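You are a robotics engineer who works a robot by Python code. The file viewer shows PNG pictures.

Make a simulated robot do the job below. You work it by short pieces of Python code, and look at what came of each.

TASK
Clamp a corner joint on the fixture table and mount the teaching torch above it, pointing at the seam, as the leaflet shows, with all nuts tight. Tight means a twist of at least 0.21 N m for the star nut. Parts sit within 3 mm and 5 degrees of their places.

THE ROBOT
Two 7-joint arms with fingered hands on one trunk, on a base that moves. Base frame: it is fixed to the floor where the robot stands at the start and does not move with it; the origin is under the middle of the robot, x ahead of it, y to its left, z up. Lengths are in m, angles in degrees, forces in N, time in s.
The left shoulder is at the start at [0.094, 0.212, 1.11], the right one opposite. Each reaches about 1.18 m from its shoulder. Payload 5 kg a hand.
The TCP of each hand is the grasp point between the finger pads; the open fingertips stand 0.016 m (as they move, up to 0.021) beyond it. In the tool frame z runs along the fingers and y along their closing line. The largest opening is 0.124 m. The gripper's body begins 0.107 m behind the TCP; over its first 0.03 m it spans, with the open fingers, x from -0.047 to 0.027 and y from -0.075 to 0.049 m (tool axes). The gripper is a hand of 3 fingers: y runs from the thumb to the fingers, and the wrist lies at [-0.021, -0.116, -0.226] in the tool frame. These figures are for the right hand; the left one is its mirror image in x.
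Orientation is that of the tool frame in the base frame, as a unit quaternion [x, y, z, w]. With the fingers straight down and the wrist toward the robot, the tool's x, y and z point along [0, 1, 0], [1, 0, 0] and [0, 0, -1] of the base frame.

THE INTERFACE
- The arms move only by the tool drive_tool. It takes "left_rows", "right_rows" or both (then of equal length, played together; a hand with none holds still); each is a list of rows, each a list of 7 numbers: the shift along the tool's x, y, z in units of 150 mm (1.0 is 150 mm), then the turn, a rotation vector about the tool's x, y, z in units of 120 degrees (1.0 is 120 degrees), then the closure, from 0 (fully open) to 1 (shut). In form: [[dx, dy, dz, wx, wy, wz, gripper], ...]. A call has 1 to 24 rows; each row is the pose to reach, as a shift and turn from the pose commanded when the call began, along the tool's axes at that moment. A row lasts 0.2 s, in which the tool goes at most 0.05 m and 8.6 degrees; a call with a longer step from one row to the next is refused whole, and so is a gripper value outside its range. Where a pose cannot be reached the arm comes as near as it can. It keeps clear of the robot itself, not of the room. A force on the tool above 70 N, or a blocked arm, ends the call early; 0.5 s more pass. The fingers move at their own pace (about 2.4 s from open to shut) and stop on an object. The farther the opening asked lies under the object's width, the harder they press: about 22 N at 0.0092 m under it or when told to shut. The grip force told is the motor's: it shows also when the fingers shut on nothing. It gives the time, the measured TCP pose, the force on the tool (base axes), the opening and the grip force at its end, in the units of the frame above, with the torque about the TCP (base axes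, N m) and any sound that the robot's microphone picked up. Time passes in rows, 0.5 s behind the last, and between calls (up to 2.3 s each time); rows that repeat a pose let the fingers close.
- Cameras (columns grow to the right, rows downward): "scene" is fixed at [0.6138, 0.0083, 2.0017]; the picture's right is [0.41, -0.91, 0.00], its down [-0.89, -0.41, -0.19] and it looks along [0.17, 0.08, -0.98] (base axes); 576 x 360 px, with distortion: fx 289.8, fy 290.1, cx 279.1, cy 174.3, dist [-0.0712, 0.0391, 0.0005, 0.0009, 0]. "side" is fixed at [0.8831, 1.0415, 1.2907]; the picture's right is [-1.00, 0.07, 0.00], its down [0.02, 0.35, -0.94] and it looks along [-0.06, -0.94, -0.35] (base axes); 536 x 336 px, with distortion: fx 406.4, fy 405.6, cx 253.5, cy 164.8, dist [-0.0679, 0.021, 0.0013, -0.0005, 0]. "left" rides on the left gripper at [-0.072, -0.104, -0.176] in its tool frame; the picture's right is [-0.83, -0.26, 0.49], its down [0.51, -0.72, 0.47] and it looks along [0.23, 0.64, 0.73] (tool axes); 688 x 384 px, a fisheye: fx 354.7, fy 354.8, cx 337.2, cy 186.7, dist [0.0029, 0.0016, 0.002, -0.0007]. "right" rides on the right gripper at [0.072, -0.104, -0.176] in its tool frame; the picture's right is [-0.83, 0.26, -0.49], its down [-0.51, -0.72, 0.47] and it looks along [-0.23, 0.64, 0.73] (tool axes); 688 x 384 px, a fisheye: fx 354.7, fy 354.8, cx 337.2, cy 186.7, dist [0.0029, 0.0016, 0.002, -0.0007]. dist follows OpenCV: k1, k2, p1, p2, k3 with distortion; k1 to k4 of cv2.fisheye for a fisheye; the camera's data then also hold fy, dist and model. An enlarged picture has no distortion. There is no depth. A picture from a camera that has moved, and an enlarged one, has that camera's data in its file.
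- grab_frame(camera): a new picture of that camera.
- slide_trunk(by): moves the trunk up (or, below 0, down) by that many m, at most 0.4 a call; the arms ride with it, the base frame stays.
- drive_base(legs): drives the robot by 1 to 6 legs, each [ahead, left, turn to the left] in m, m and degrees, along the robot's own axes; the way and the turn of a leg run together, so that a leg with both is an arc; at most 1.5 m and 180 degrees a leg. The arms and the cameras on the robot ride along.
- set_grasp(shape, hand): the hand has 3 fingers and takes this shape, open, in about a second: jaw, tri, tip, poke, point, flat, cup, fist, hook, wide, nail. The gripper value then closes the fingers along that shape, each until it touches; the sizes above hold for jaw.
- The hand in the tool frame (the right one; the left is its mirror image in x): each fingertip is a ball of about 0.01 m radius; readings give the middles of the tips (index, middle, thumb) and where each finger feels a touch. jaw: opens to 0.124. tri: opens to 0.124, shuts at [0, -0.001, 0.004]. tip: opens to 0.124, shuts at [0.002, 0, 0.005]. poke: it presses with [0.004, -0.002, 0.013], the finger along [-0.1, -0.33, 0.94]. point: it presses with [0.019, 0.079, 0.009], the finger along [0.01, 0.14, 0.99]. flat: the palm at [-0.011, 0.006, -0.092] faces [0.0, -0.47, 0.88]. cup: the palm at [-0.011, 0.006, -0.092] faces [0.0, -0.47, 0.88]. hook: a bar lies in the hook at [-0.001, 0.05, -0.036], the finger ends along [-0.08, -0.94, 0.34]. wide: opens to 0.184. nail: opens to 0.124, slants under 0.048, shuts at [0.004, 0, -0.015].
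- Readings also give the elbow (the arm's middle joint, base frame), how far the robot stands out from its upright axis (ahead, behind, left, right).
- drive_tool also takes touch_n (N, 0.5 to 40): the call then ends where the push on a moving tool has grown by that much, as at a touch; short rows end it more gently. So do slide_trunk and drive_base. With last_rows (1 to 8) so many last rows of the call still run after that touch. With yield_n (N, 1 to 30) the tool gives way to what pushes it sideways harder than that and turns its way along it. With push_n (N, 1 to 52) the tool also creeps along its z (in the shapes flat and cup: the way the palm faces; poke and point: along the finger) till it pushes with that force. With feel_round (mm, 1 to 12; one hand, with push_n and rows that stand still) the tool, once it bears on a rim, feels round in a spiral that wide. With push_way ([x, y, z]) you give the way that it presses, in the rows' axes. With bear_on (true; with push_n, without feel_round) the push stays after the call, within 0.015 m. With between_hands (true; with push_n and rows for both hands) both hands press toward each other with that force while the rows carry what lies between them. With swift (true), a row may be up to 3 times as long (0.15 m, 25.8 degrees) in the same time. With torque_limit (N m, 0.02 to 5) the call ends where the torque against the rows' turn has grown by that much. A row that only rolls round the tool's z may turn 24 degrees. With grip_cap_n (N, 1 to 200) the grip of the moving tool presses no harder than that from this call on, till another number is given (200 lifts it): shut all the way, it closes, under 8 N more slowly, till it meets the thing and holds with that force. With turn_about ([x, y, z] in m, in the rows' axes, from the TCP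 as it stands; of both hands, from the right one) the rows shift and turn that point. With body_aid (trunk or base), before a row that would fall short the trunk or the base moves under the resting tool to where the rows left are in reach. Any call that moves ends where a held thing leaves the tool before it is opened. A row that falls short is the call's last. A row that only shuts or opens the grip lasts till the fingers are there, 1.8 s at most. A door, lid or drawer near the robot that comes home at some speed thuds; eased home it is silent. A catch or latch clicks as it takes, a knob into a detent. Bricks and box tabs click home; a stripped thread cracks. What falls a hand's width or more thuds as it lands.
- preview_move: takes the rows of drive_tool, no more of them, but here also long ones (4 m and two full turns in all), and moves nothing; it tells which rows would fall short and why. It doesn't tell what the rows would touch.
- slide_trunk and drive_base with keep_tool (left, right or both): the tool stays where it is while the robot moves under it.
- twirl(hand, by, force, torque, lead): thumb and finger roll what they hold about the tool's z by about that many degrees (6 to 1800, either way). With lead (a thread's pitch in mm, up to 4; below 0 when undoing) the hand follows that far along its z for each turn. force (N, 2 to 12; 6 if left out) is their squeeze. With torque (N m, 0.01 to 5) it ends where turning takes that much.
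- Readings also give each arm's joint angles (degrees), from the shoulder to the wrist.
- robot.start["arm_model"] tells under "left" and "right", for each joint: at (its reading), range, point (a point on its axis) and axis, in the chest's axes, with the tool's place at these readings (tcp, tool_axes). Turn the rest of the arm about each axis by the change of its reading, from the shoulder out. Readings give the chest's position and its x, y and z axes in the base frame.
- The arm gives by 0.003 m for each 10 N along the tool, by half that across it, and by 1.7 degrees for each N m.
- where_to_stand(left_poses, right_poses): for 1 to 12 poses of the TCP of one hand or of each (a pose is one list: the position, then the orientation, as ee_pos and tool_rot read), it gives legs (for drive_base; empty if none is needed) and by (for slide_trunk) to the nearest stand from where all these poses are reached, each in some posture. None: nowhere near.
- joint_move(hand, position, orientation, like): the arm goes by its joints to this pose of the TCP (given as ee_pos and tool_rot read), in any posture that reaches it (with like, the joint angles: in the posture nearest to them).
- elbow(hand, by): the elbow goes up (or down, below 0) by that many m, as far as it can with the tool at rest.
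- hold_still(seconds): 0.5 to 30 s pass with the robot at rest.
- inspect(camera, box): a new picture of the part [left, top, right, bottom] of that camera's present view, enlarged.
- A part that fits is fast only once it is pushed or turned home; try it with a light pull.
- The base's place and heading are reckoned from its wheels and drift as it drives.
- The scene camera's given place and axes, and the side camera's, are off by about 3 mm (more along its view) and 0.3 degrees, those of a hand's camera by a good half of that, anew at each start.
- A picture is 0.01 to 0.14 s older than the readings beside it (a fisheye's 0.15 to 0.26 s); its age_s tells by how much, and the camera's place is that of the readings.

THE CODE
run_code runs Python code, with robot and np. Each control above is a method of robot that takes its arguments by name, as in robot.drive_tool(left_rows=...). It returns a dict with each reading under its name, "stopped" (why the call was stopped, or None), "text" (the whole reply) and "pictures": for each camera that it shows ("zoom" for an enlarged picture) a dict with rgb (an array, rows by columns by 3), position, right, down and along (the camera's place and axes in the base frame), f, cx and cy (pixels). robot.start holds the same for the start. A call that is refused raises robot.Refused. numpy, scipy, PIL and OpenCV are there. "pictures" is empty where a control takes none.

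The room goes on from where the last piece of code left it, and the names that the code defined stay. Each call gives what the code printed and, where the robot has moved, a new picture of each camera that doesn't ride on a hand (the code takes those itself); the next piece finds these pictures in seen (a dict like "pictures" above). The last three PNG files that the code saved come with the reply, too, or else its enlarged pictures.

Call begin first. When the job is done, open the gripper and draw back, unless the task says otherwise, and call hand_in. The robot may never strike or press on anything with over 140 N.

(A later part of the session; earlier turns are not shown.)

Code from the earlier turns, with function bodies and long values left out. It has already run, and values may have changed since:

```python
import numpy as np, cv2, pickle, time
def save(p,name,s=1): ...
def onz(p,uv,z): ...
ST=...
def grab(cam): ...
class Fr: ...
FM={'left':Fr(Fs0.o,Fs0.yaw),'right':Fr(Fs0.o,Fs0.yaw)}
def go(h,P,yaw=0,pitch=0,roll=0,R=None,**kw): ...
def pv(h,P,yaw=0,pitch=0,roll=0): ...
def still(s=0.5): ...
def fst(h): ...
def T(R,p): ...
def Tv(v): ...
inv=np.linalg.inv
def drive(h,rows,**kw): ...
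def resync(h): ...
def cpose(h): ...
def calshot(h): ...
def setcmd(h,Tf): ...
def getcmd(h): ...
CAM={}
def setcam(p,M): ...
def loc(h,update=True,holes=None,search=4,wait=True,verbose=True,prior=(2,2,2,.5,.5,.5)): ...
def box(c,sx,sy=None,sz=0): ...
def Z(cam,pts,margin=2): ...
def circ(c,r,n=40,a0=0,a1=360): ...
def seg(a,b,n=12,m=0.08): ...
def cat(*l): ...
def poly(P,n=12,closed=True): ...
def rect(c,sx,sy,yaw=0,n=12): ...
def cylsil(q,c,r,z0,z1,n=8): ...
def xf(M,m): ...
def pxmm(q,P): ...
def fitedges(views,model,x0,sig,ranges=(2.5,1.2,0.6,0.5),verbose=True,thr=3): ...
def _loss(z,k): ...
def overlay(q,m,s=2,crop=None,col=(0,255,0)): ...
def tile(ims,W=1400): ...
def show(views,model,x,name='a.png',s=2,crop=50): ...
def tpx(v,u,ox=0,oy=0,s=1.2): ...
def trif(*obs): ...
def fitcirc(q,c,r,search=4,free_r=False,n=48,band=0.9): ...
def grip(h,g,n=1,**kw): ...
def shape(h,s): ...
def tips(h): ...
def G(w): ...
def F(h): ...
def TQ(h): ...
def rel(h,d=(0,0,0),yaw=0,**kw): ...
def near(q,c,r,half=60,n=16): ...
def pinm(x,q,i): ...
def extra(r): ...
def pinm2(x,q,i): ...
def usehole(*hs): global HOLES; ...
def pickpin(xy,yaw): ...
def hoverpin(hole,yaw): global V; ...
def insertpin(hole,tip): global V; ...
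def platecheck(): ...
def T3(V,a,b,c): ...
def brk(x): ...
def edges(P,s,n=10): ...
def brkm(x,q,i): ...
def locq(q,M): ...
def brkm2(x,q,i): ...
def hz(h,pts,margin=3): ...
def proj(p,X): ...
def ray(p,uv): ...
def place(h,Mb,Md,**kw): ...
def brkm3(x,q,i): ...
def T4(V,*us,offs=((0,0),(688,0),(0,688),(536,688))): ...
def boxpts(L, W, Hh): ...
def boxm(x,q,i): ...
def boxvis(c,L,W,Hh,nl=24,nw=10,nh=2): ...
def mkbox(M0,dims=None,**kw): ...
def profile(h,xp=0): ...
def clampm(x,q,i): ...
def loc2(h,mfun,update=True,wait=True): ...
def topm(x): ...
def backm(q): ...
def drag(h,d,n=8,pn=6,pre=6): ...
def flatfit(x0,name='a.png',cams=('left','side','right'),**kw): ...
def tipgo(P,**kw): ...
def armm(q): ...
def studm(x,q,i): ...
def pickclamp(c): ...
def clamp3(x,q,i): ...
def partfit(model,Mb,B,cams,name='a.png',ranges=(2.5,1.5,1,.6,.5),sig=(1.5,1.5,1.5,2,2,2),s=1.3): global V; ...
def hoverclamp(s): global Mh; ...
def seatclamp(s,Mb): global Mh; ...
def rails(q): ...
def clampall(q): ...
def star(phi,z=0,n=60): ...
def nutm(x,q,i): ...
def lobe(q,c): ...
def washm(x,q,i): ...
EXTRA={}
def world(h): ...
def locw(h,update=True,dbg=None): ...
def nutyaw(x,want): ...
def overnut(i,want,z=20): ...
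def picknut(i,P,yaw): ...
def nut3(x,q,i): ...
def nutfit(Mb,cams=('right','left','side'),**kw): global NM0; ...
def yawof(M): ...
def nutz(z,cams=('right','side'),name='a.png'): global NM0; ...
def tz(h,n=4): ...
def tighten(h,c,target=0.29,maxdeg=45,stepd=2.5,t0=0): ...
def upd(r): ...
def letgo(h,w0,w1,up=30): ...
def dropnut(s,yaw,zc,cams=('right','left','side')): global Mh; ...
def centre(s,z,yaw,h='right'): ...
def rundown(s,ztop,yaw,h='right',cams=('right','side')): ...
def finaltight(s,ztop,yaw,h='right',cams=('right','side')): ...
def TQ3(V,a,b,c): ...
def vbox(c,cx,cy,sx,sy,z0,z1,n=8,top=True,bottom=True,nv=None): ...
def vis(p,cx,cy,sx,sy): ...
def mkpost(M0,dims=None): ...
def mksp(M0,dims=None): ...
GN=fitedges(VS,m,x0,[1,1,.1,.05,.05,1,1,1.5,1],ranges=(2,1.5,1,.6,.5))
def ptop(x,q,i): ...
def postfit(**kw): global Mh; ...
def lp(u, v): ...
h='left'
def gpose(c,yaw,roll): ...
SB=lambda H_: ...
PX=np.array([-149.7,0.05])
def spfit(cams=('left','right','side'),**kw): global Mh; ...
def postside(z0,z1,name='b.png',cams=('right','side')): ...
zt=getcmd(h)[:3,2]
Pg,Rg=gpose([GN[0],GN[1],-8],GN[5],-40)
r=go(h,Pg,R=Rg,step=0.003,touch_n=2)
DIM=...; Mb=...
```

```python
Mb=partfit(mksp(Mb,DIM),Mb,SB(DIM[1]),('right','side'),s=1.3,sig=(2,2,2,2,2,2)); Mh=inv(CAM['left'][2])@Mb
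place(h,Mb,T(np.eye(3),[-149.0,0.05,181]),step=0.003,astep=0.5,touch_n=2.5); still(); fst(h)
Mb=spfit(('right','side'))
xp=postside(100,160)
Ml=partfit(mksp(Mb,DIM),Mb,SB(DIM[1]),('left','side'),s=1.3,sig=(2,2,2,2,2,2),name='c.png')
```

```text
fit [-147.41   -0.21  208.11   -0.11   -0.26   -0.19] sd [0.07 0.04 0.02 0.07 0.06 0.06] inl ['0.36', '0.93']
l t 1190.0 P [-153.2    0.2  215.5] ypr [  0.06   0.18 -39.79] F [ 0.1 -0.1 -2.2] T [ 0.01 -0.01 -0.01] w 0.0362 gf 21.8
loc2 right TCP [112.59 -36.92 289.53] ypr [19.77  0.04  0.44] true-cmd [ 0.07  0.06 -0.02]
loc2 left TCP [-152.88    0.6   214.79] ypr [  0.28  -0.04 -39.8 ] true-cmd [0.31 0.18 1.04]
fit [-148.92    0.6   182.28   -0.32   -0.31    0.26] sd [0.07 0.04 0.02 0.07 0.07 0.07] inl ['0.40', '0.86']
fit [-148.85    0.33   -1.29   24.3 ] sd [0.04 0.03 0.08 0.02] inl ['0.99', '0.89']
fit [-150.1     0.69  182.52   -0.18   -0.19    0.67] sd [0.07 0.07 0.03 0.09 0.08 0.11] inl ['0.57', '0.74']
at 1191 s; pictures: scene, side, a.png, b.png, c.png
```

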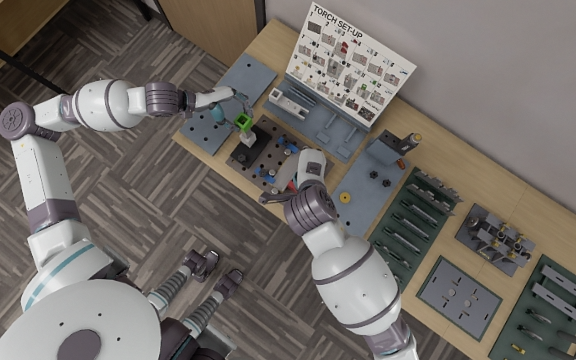

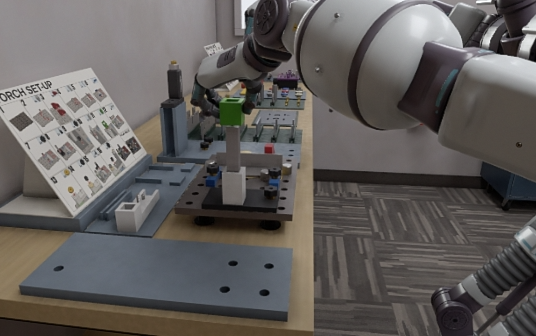

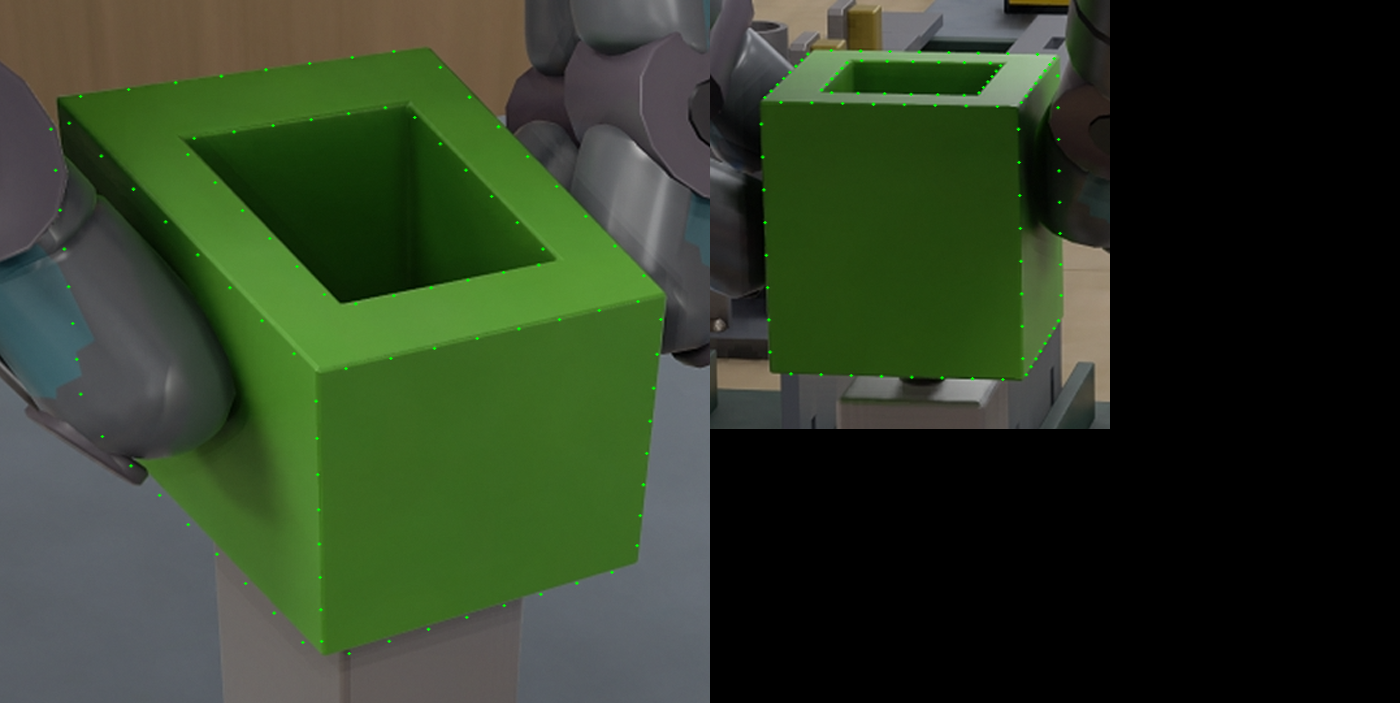

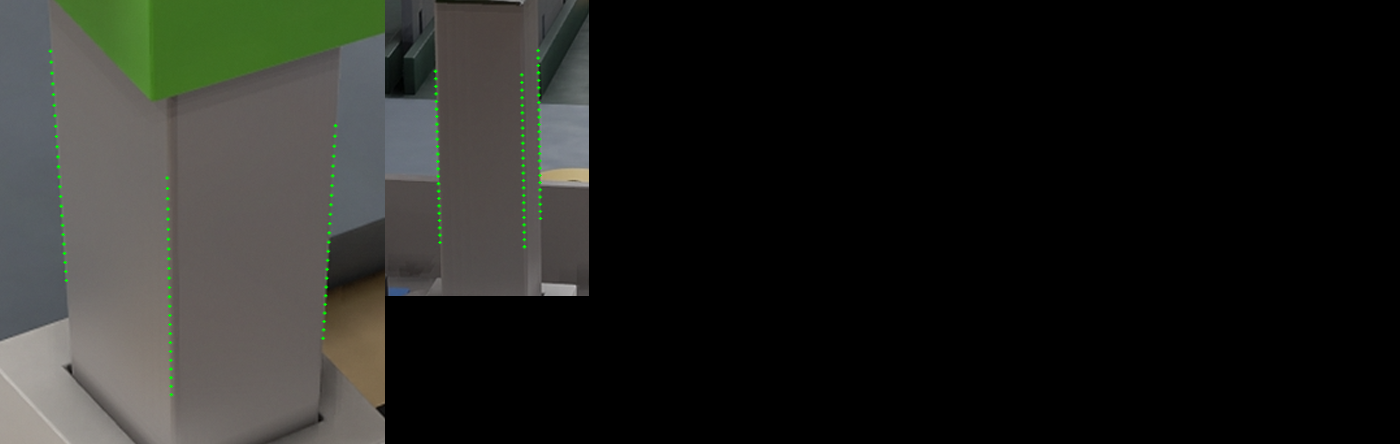

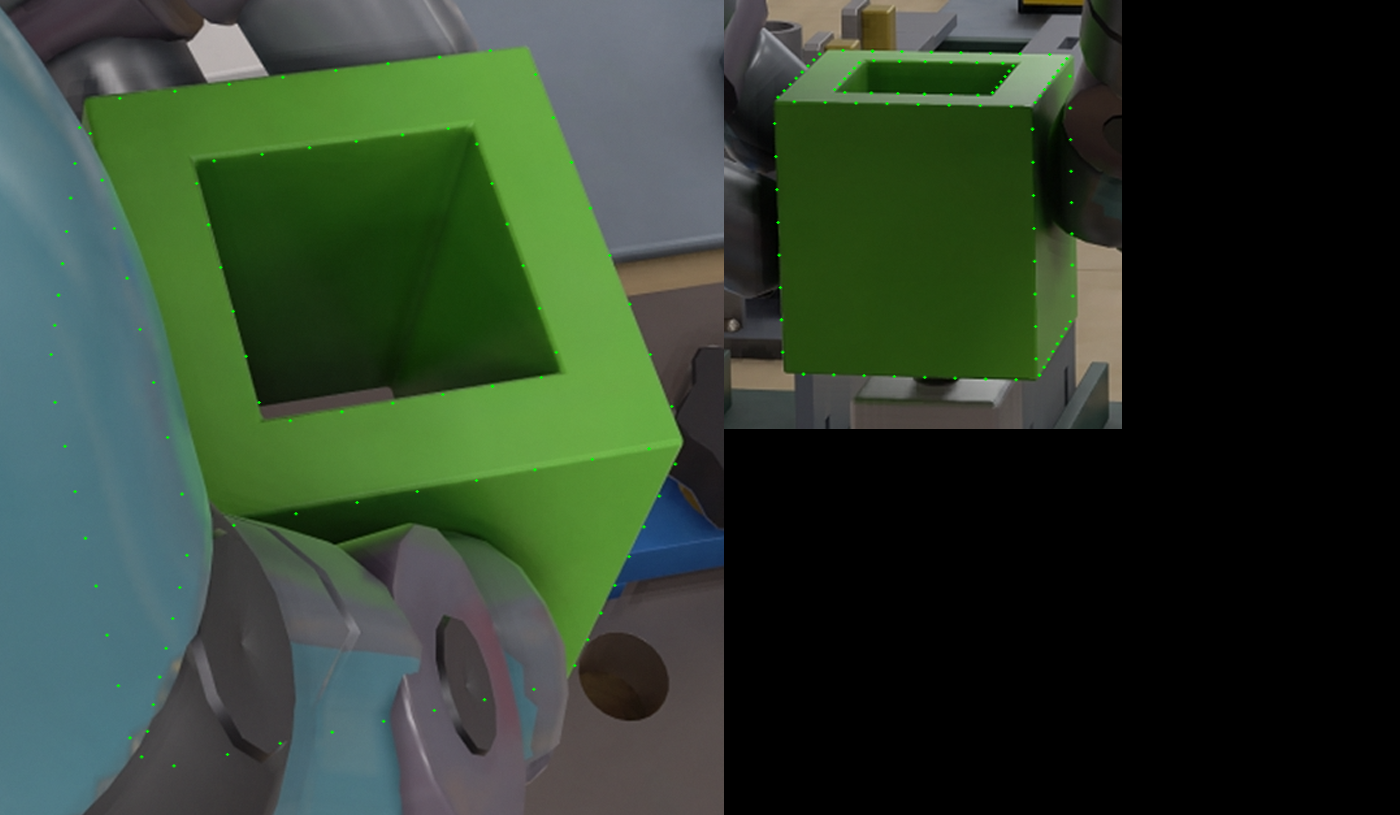

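```python
rel(h,[0.2,-0.5,-1],yaw=-0.4,step=0.001)
r=rel(h,[0,0,-16],step=0.0008,touch_n=2.5); still(); fst(h)
if not r['stopped']:
    for d in (35,40):
        r=rel(h,[0,0,-d],step=0.002,touch_n=4); still(); fst(h)
        if r['stopped']: break
    else:
        r=rel(h,[0,0,-13],step=0.0008,touch_n=3); still(); fst(h)
Mb=spfit(('left','right','side'))
```

```text
l t 1196.6 P [-152.6    1.2  197.7] ypr [  0.06   0.18 -39.79] F [-0.5 -0.3 -1.1] T [-0.01 -0.01 -0.02] w 0.0363 gf 21.9
l t 1201.1 P [-153.     0.2  161.4] ypr [  0.06   0.18 -39.79] F [ 0.5 -0.7 -2.5] T [-0.03  0.   -0.01] w 0.0362 gf 21.6
l t 1206.1 P [-154.1    0.1  121.9] ypr [  0.22   0.13 -39.79] F [-0.1 -0.9 -0.3] T [0.02 0.   0.03] w 0.0362 gf 21.7
STOP stopped in row 13 (left hand): the force on the tool changed by as much as was asked; the commanded pose now lies on the row's line, as far along as the tool got
l t 1209.7 P [-153.1   -0.6  113.9] ypr [  0.06   0.18 -39.79] F [ 0.3 -0.4  0.3] T [0.02 0.   0.  ] w 0.0362 gf 22.5
loc2 right TCP [112.65 -37.03 289.62] ypr [19.78  0.06  0.44] true-cmd [ 0.06 -0.11  0.1 ]
loc2 left TCP [-152.91    0.21  114.32] ypr [  0.28   0.01 -39.82] true-cmd [0.21 0.78 0.47]
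fit [-149.91    0.17   81.74   -0.25    0.44    0.65] sd [0.09 0.05 0.05 0.08 0.11 0.08] inl ['0.31', '0.32', '0.64']
at 1211 s; pictures: scene, side, a.png
```

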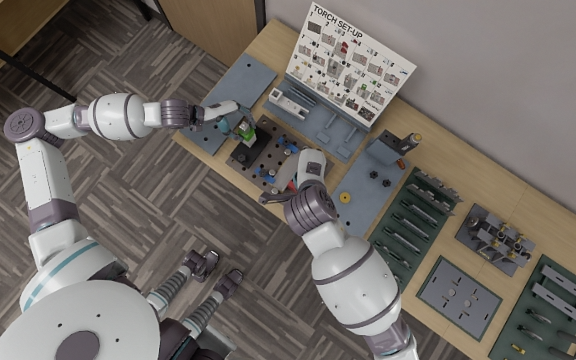

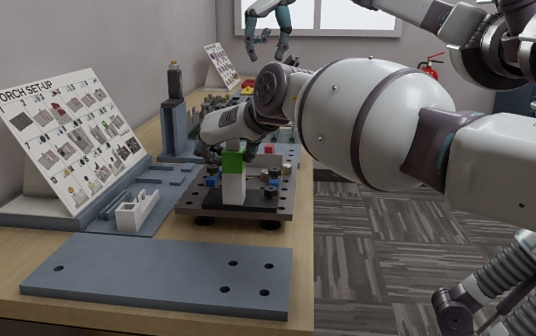

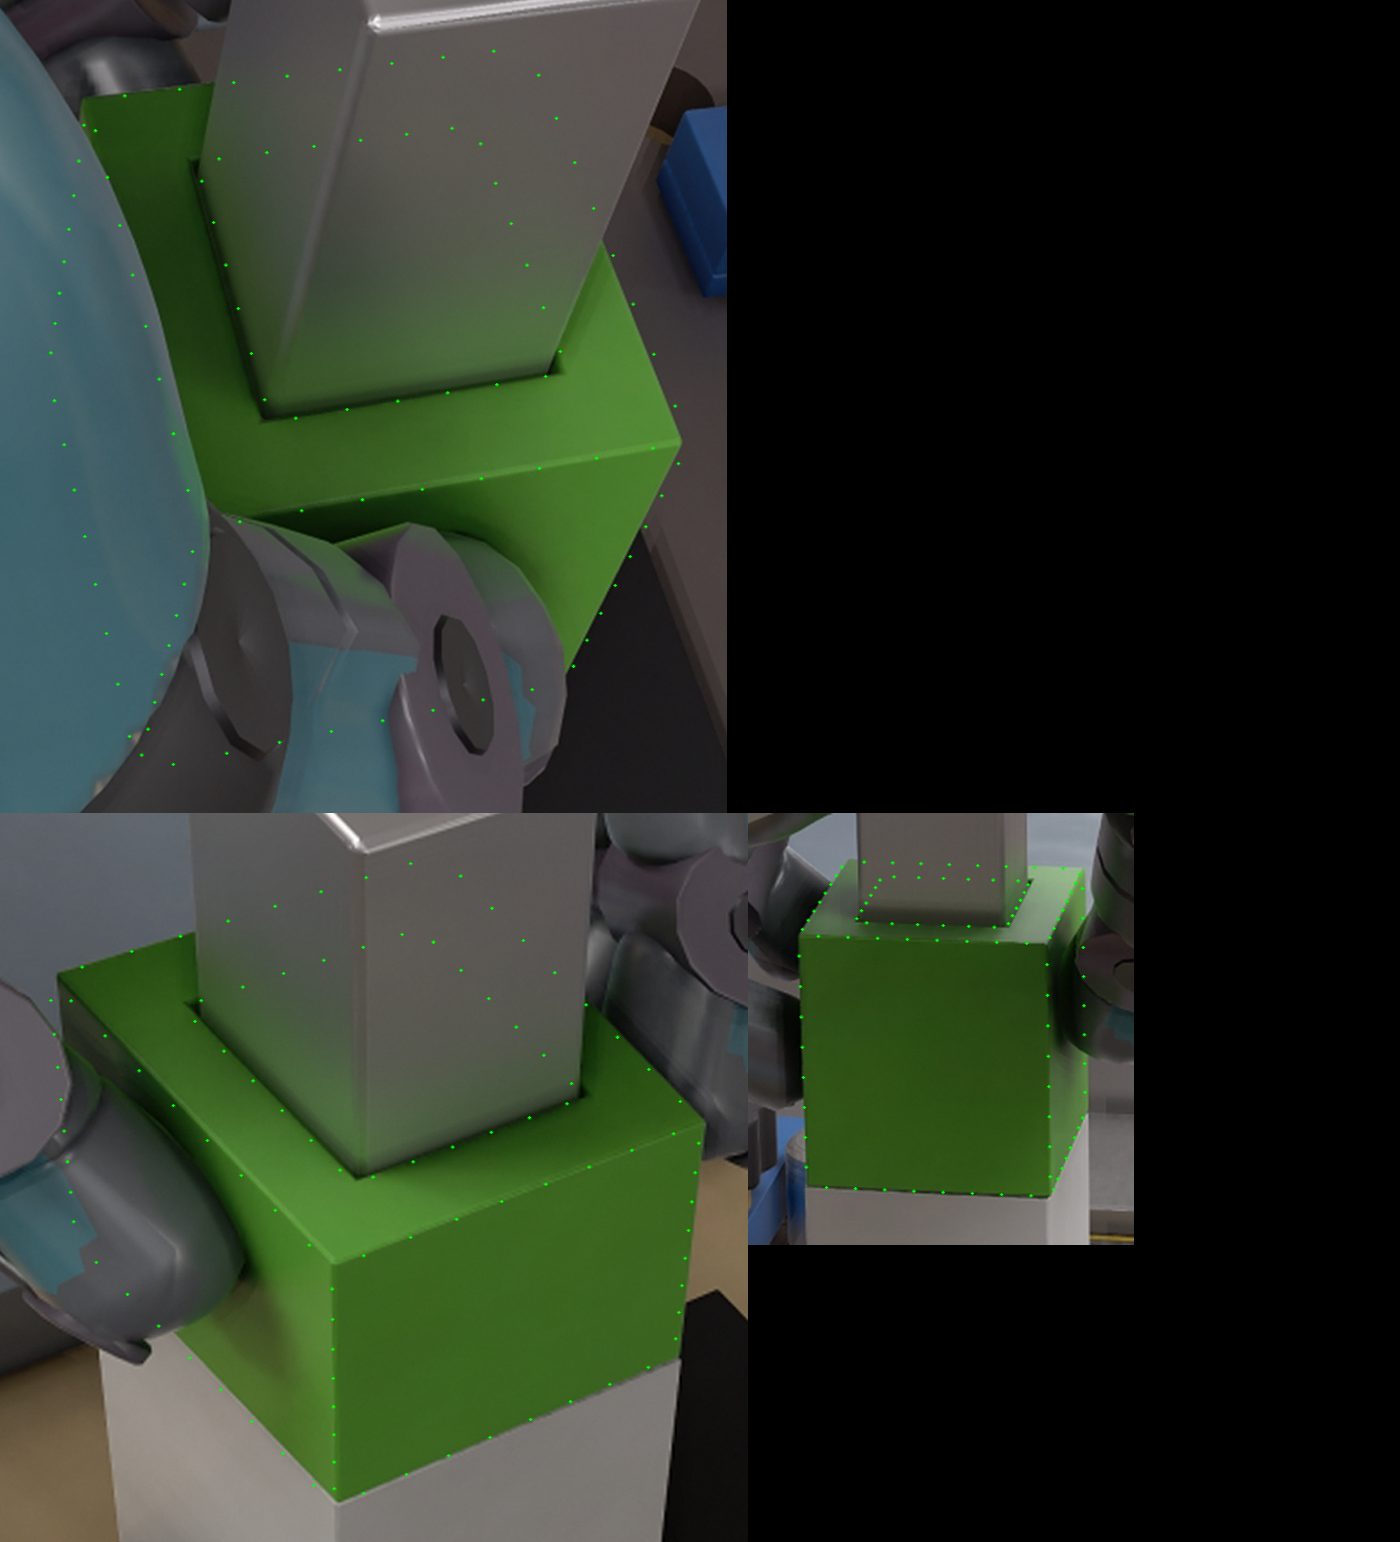

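```python
drive(h,[[0,0,0,0,0,0,G(w)] for w in (30,36,40,44,48,52,56)]); still(); fst(h)
zt=getcmd(h)[:3,2]
r=rel(h,-zt*30,step=0.005,touch_n=3); r=rel(h,-zt*50,step=0.012); fst(h)
go(h,[-290,130,130],0,0,-30,step=0.02); locw(h); locw('right')
AB=box([-120,230,-25],100,35,30)
V=[Z(c,AB) for c in('left','right','scene')]
for q,n in zip(V,'abc'): save(q,n+'.png',1.5)
```

```text
l t 1213.8 P [-152.9   -0.5  113.9] ypr [  0.06   0.18 -39.79] F [-0.4  0.1 -0.4] T [-0.02 -0.01  0.02] w 0.0544 gf 0.1
l t 1216.8 P [-204.5   -0.6  175. ] ypr [  0.22   0.13 -39.79] F [0.5 0.6 0. ] T [0.01 0.02 0.  ] w 0.0544 gf 0.0
loc2 left TCP [-288.57  130.01  130.16] ypr [ -0.38   0.15 -29.75] true-cmd [1.43 0.01 0.16]
loc2 right TCP [112.74 -37.12 289.65] ypr [19.77  0.06  0.45] true-cmd [ 0.09 -0.09  0.03]
at 1220 s; pictures: scene, side, a.png, b.png, c.png
```

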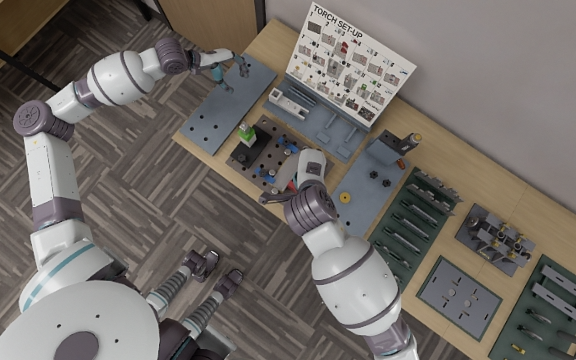

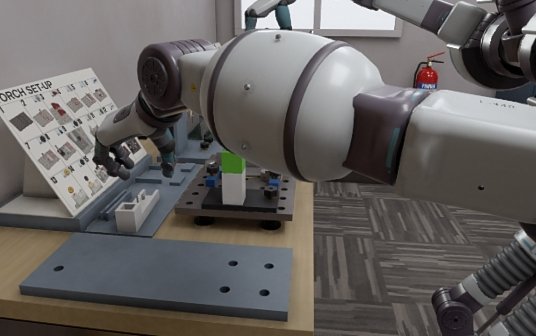

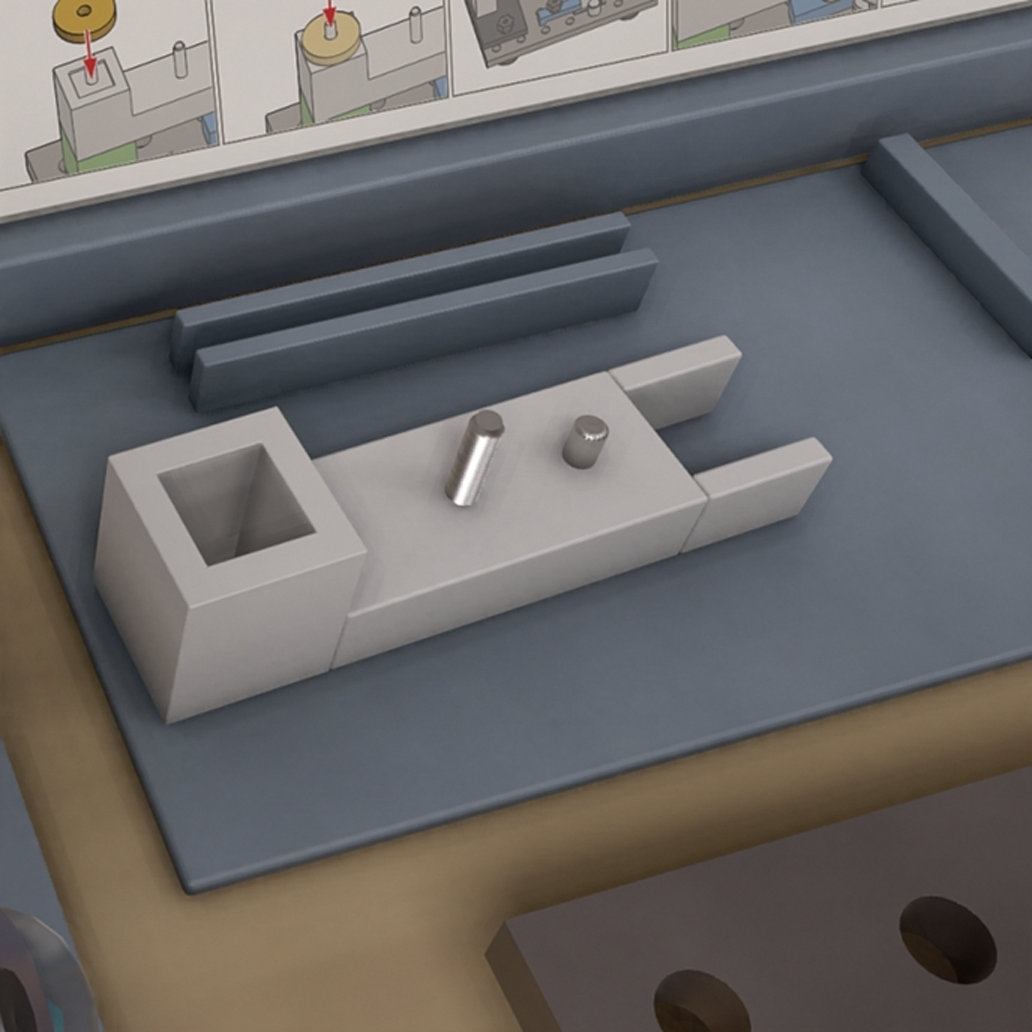

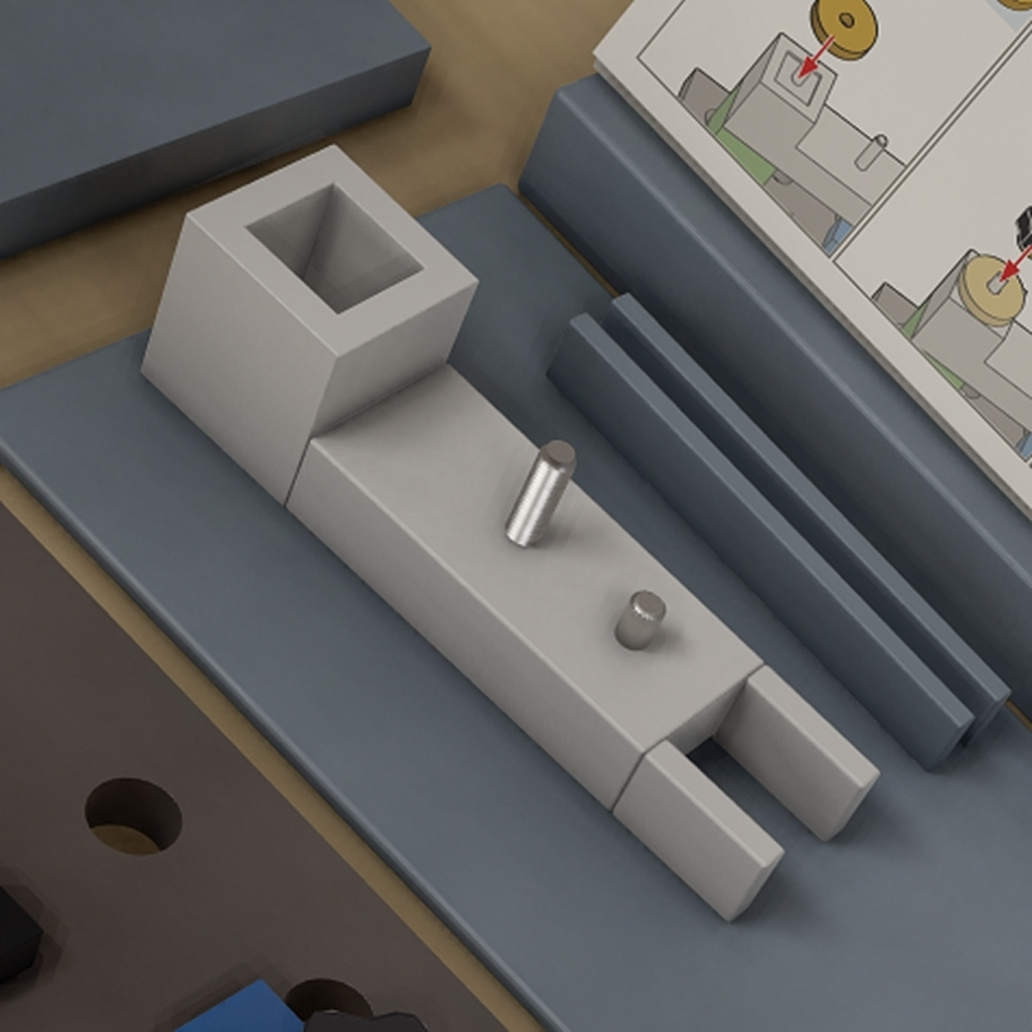

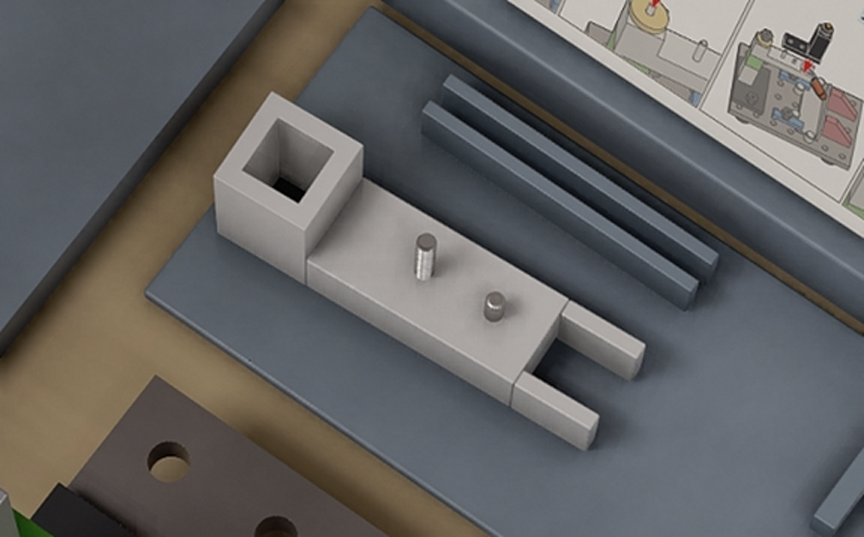

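```python
def mkarm(M0,dims=None):
    def m(x,q,i):
        W,Hs,w,Hb,Lb,Lf,gap,xs,zs,xd,zd=x[6:] if dims is None else dims; c=locq(q,M0)['position']; M=Tv(x[:6]); ql=locq(q,M)
        v=vis(c,0,0,42,42); a=W/2; g=gap/2
        L=[rect([0,0,Hs],W,W,0,8),rect([0,0,Hs],w,w,0,6)]
        for sy,ok in((-1,v[0]),(1,v[2])):
            L+=[seg([a+(3 if ok else 25),sy*a,Hb],[Lf,sy*a,Hb],20),seg([Lb,sy*g,Hb],[Lf,sy*g,Hb],6),seg([Lf,sy*g,Hb],[Lf,sy*a,Hb],3)]
            if ok: L+=[seg([-a,sy*a,0],[Lf,sy*a,0],24),seg([-a,sy*a,0],[-a,sy*a,Hs],8),seg([a,sy*a,Hb],[a,sy*a,Hs],5),seg([Lf,sy*a,0],[Lf,sy*a,Hb],4)]
            elif v[3]: L+=[seg([-a,sy*a,0],[-a,sy*a,Hs],8)]
            elif v[1]: L+=[seg([a,sy*a,Hb],[a,sy*a,Hs],5)]
        if v[3]: L+=[seg([-a,-a,0],[-a,a,0],8)]
        L+=[seg([Lb,-g,Hb],[Lb,g,Hb],5),circ([xs,0,zs],2.9,10),cylsil(ql,[xs,0],3.9,Hb+4,zs-3,5),circ([xd,0,zd],2.9,10),cylsil(ql,[xd,0],4,Hb+3,zd-2,3)]
        return xf(M,cat(*L))
    return m
x0=np.array([-184.8,225.1,-50,0,0,3,42,49.8,25.8,23.8,115,153,26,61.8,51,94,35]); M0=Tv(x0[:6])
x=fitedges(V,mkarm(M0),x0,[1,1,1,.2,.2,1,.5,1,.5,1,3,3,2,1,1,1,1],ranges=(4,2.5,1.5,1,.6,.5)); show(V,mkarm(M0),x,'a.png',s=1.3); ARM=x.copy(); AD=x[6:]
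```

```text
fit [-185.53  225.25  -50.53    0.17    0.17    3.77   41.75   49.64   25.69   22.79  116.23  152.1    27.19   62.6    51.74   94.8    35.83] sd [0.04 0.06 0.1  0.07 0.05 0.03 0.03 0.11 0.06 0.08 0.09 0.12 0.09 0.05 0.13 0.08 0.15] inl ['0.92', '0.93', '0.84']
at 1220 s; pictures: a.png
```

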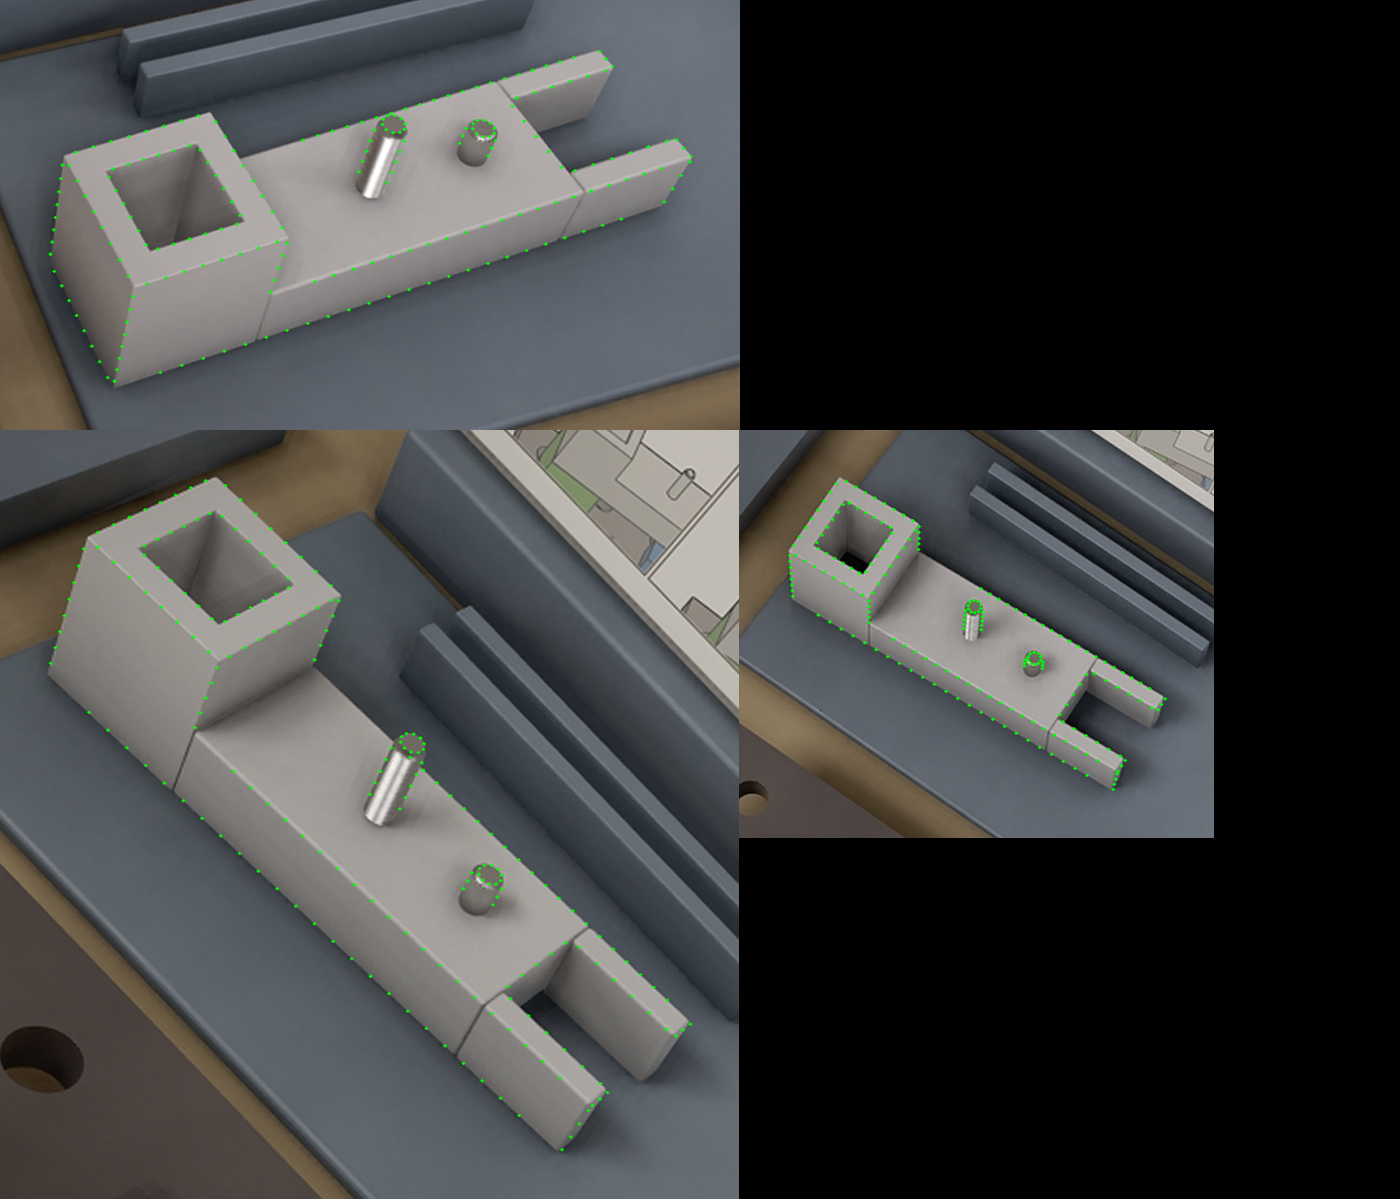

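```python
print('rail', trif([V[0],V[1]],[np.array([197,350])/1.5,np.array([570,321])/1.5]) if False else '')
print(onz(V[0],np.array([[197/1.5,412/1.5],[640/1.5,311/1.5]]),-50), onz(V[0],np.array([[199/1.5,367/1.5]]),-35))
go('left',[-400,60,300],-20,0,-30,step=0.025); locw('left')
h='right'; shape(h,'tri'); grip(h,G(54))
MA=Tv(ARM[:6]); c=(MA@[51,0,15.5,1])[:3]
Pg,Rg=gpose(c,ARM[5],0); print(Pg, pv(h,Pg,ARM[5]))
go(h,[20,150,290],10,step=0.025); go(h,Pg+[0,0,200],R=Rg,step=0.02); fst(h); locw(h,dbg='b.png'); print(tips(h))
def armclear(h,pt):
    M=getcmd(h); w=(M@[(-21 if h=='right' else 21),-116,-226,1])[:3]; e=FM[h].f(np.array(ST[h+'_elbow'])); d=(e-w)/np.linalg.norm(e-w)
    t=np.clip((np.array(pt)-w)@d,0,None); return np.round(w),np.round(e),round(t),round(np.linalg.norm(w+t*d-pt))
print(armclear(h,[-150,0,198]))
```

```text
rail 
[[-163.8814  285.1161  -50.    ]
 [ -34.785   284.1396  -50.    ]] [[-163.9476  288.1109  -35.    ]]
loc2 left TCP [-400.61   59.74  301.45] ypr [-19.72   0.21 -30.08] true-cmd [-0.61 -0.26  1.45]
[-134.6424  229.3612  -30.6761] every row is in reach
right fingertips at the last pose, as now bent (base frame): [[1.13, 0.207, 0.87], [1.127, 0.183, 0.87], [1.055, 0.204, 0.872]]
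r t 1231.8 P [-136.4  229.3  170.3] ypr [ 3.91  0.09 -0.08] F [-0.2  0.4 -0.8] T [-0.03  0.04 -0.01] w 0.0536 gf 0.0
loc2 right TCP [-134.84  229.49  169.19] ypr [ 3.63 -0.01  0.07] true-cmd [-0.2   0.13 -0.14]
[[11.9, 37.4, 4.9], [-12.1, 37.1, 4.9], [-0.2, -38.5, 3.3]]
(array([-106.,  115.,  395.]), array([ 245., -150.,  424.]), 21, 231)
at 1232 s; pictures: scene, side, b.png
```

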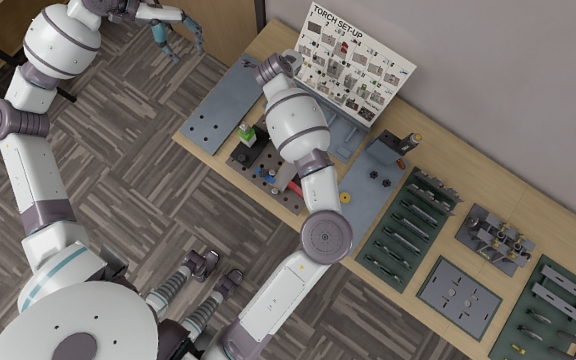

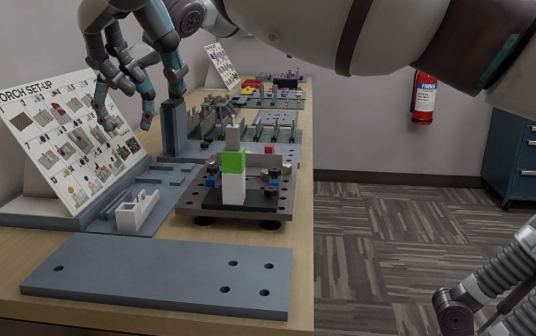

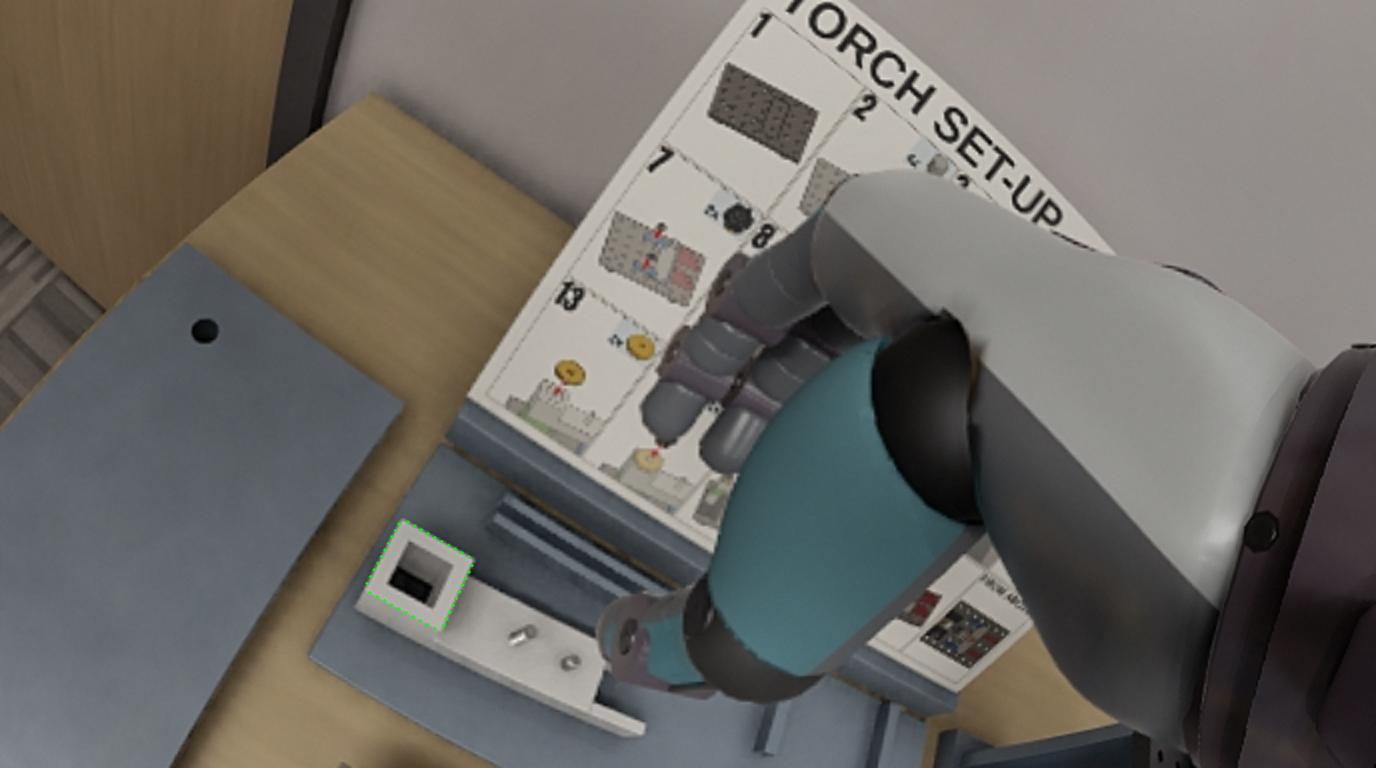

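```python
EXTRA['armtop']=mkarm(MA,AD)(ARM[:6],CAM[h][1],0)
go(h,Pg+[0,0,100],R=Rg,step=0.015); locw(h); print(armclear(h,[-150,0,198]))
r=go(h,Pg+[0,0,45],R=Rg,step=0.006,touch_n=3); locw(h,dbg='b.png'); print(armclear(h,[-150,0,198])); fst(h)
save(grab('left'),'c.png',2)
```

```text
loc2 right TCP [-135.62  229.94   67.35] ypr [3.93 0.06 0.07] true-cmd [-0.98  0.58 -1.98]
(array([-106.,  115.,  293.]), array([ 244., -147.,  372.]), 17, 155)
loc2 right TCP [-134.08  229.2    14.97] ypr [ 3.87  0.01 -0.02] true-cmd [ 0.56 -0.16  0.64]
(array([-105.,  115.,  241.]), array([ 240., -145.,  345.]), 23, 129)
r t 1238.0 P [-134.4  228.1   17.8] ypr [ 3.91  0.09 -0.08] F [-1.3 -1.1  0.2] T [-0.    0.02 -0.02] w 0.0536 gf 0.1
at 1238 s; pictures: scene, side, b.png, c.png
```

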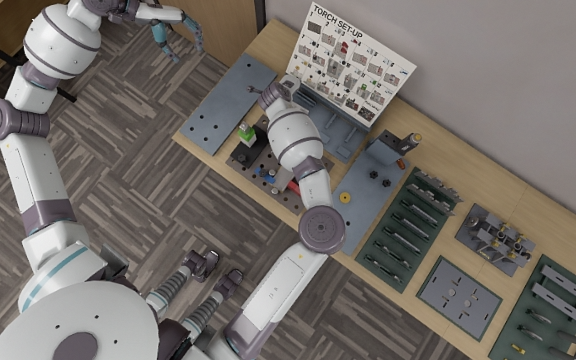

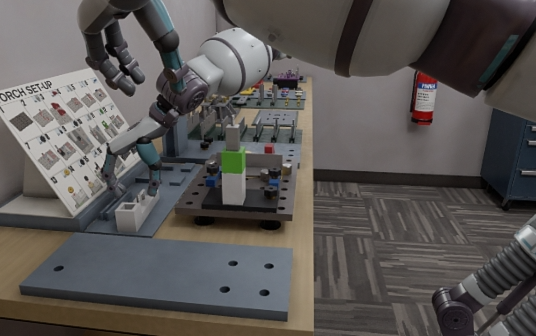

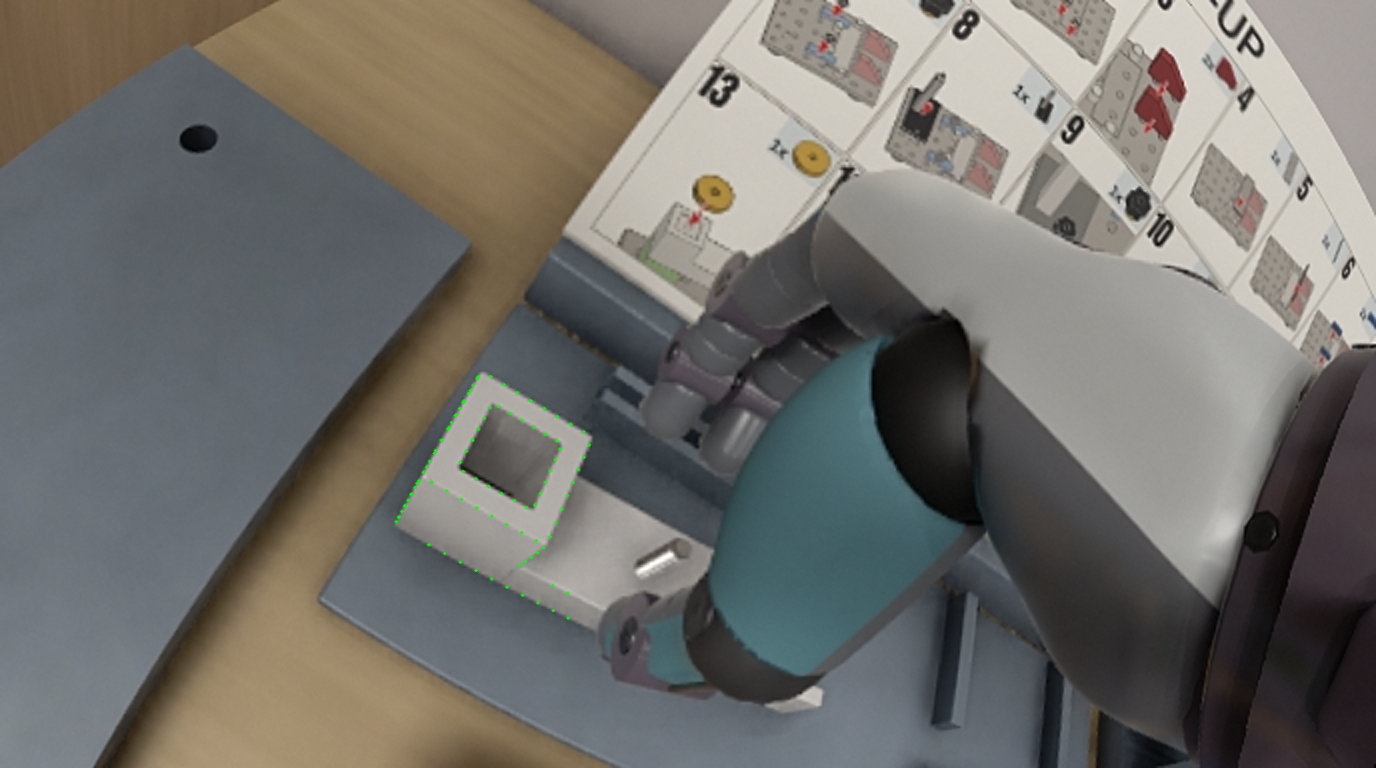

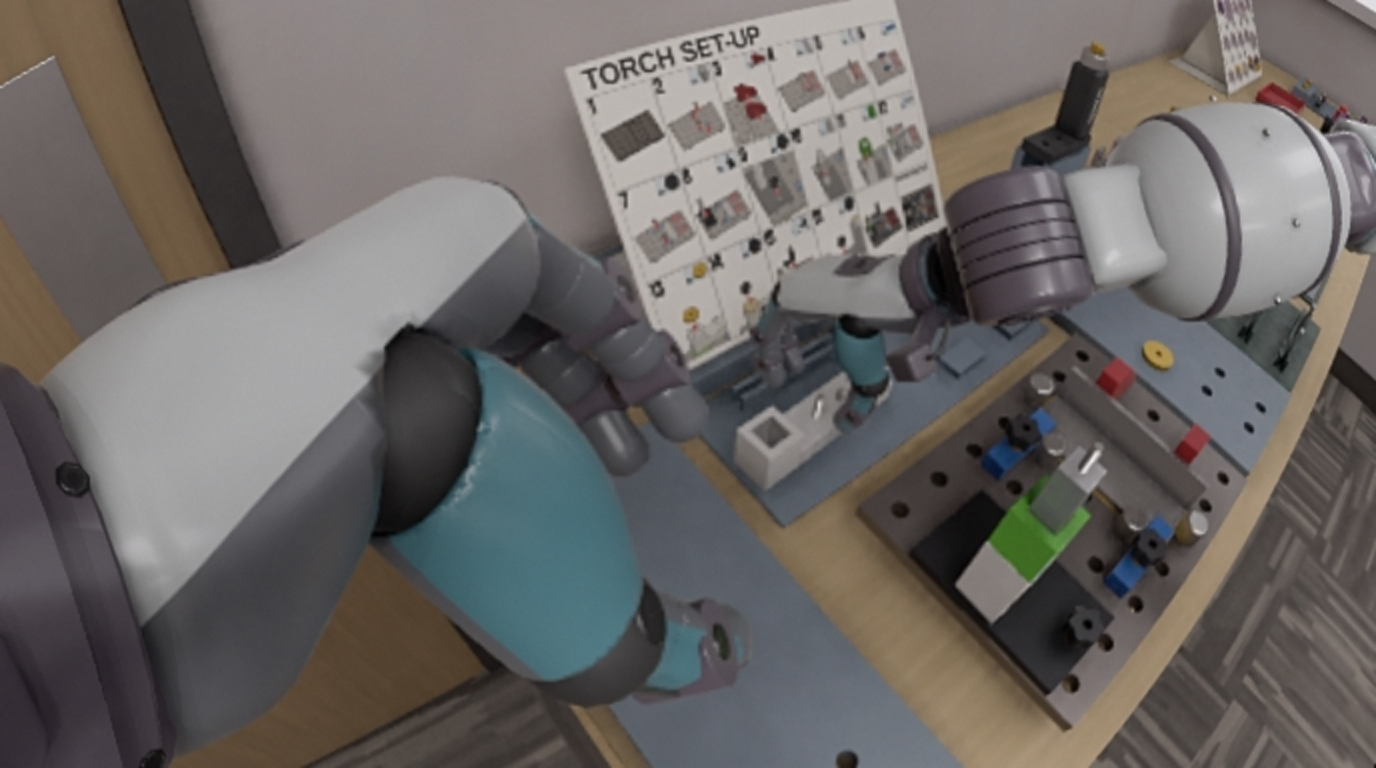

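```python
r=go(h,Pg+[0,0,6],R=Rg,step=0.003,touch_n=2.5); locw(h); fst(h)
if not r['stopped']:
    r=go(h,Pg,R=Rg,step=0.001,touch_n=2.5); fst(h)
    drive(h,[[0,0,0,0,0,0,G(w)] for w in (50,47,45,43,41,39)]); grip(h,1,3,grip_cap_n=200); still(); fst(h); print(tips(h),ST.get('right_touch'))
    locw(h); Mh=inv(getcmd(h))@MA; EXTRA.pop('armtop')
    rel(h,[0,0,10],step=0.002); still(); fst(h); print(np.round(Mh,3))
    save(Z('side',box([-130,228,-15],90,45,45)),'a.png',2)
```

```text
loc2 right TCP [-134.93  228.91  -24.74] ypr [ 3.99 -0.01  0.02] true-cmd [-0.29 -0.45 -0.06]
r t 1241.9 P [-135.2  228.7  -22.6] ypr [ 3.91  0.09 -0.08] F [-0.3  0.5 -0.3] T [0.01 0.   0.02] w 0.0536 gf 0.0
r t 1243.6 P [-135.   227.7  -28.3] ypr [ 3.26  0.33 -0.14] F [-0.1  0.7  1.7] T [ 0.1  -0.02  0.  ] w 0.054 gf 0.1
r t 1247.5 P [-135.5  228.9  -27.5] ypr [ 3.42  0.33 -0.14] F [-0.1  0.2  0.8] T [0.07 0.02 0.01] w 0.0372 gf 22.3
[[12.6, 29.0, 5.0], [-11.9, 28.8, 5.0], [0.6, -27.7, 3.1]] [[0.0112, 0.0217, 0.0055], [-0.0122, 0.022, 0.0043], [-0.0001, -0.0196, 0.0035]]
loc2 right TCP [-134.23  227.95  -30.16] ypr [3.91 0.01 0.02] true-cmd [ 0.41 -1.41  0.52]
r t 1250.9 P [-133.5  229.   -17.7] ypr [ 3.42  0.25 -0.06] F [-0.1  0.7 -4.2] T [-0.01 -0.02 -0.04] w 0.0369 gf 21.8
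[[-1.    -0.002 -0.002 51.351]
 [-0.002  1.    -0.003  0.805]
 [ 0.002 -0.003 -1.    20.392]
 [ 0.     0.     0.     1.   ]]
at 1251 s; pictures: scene, side, a.png
```

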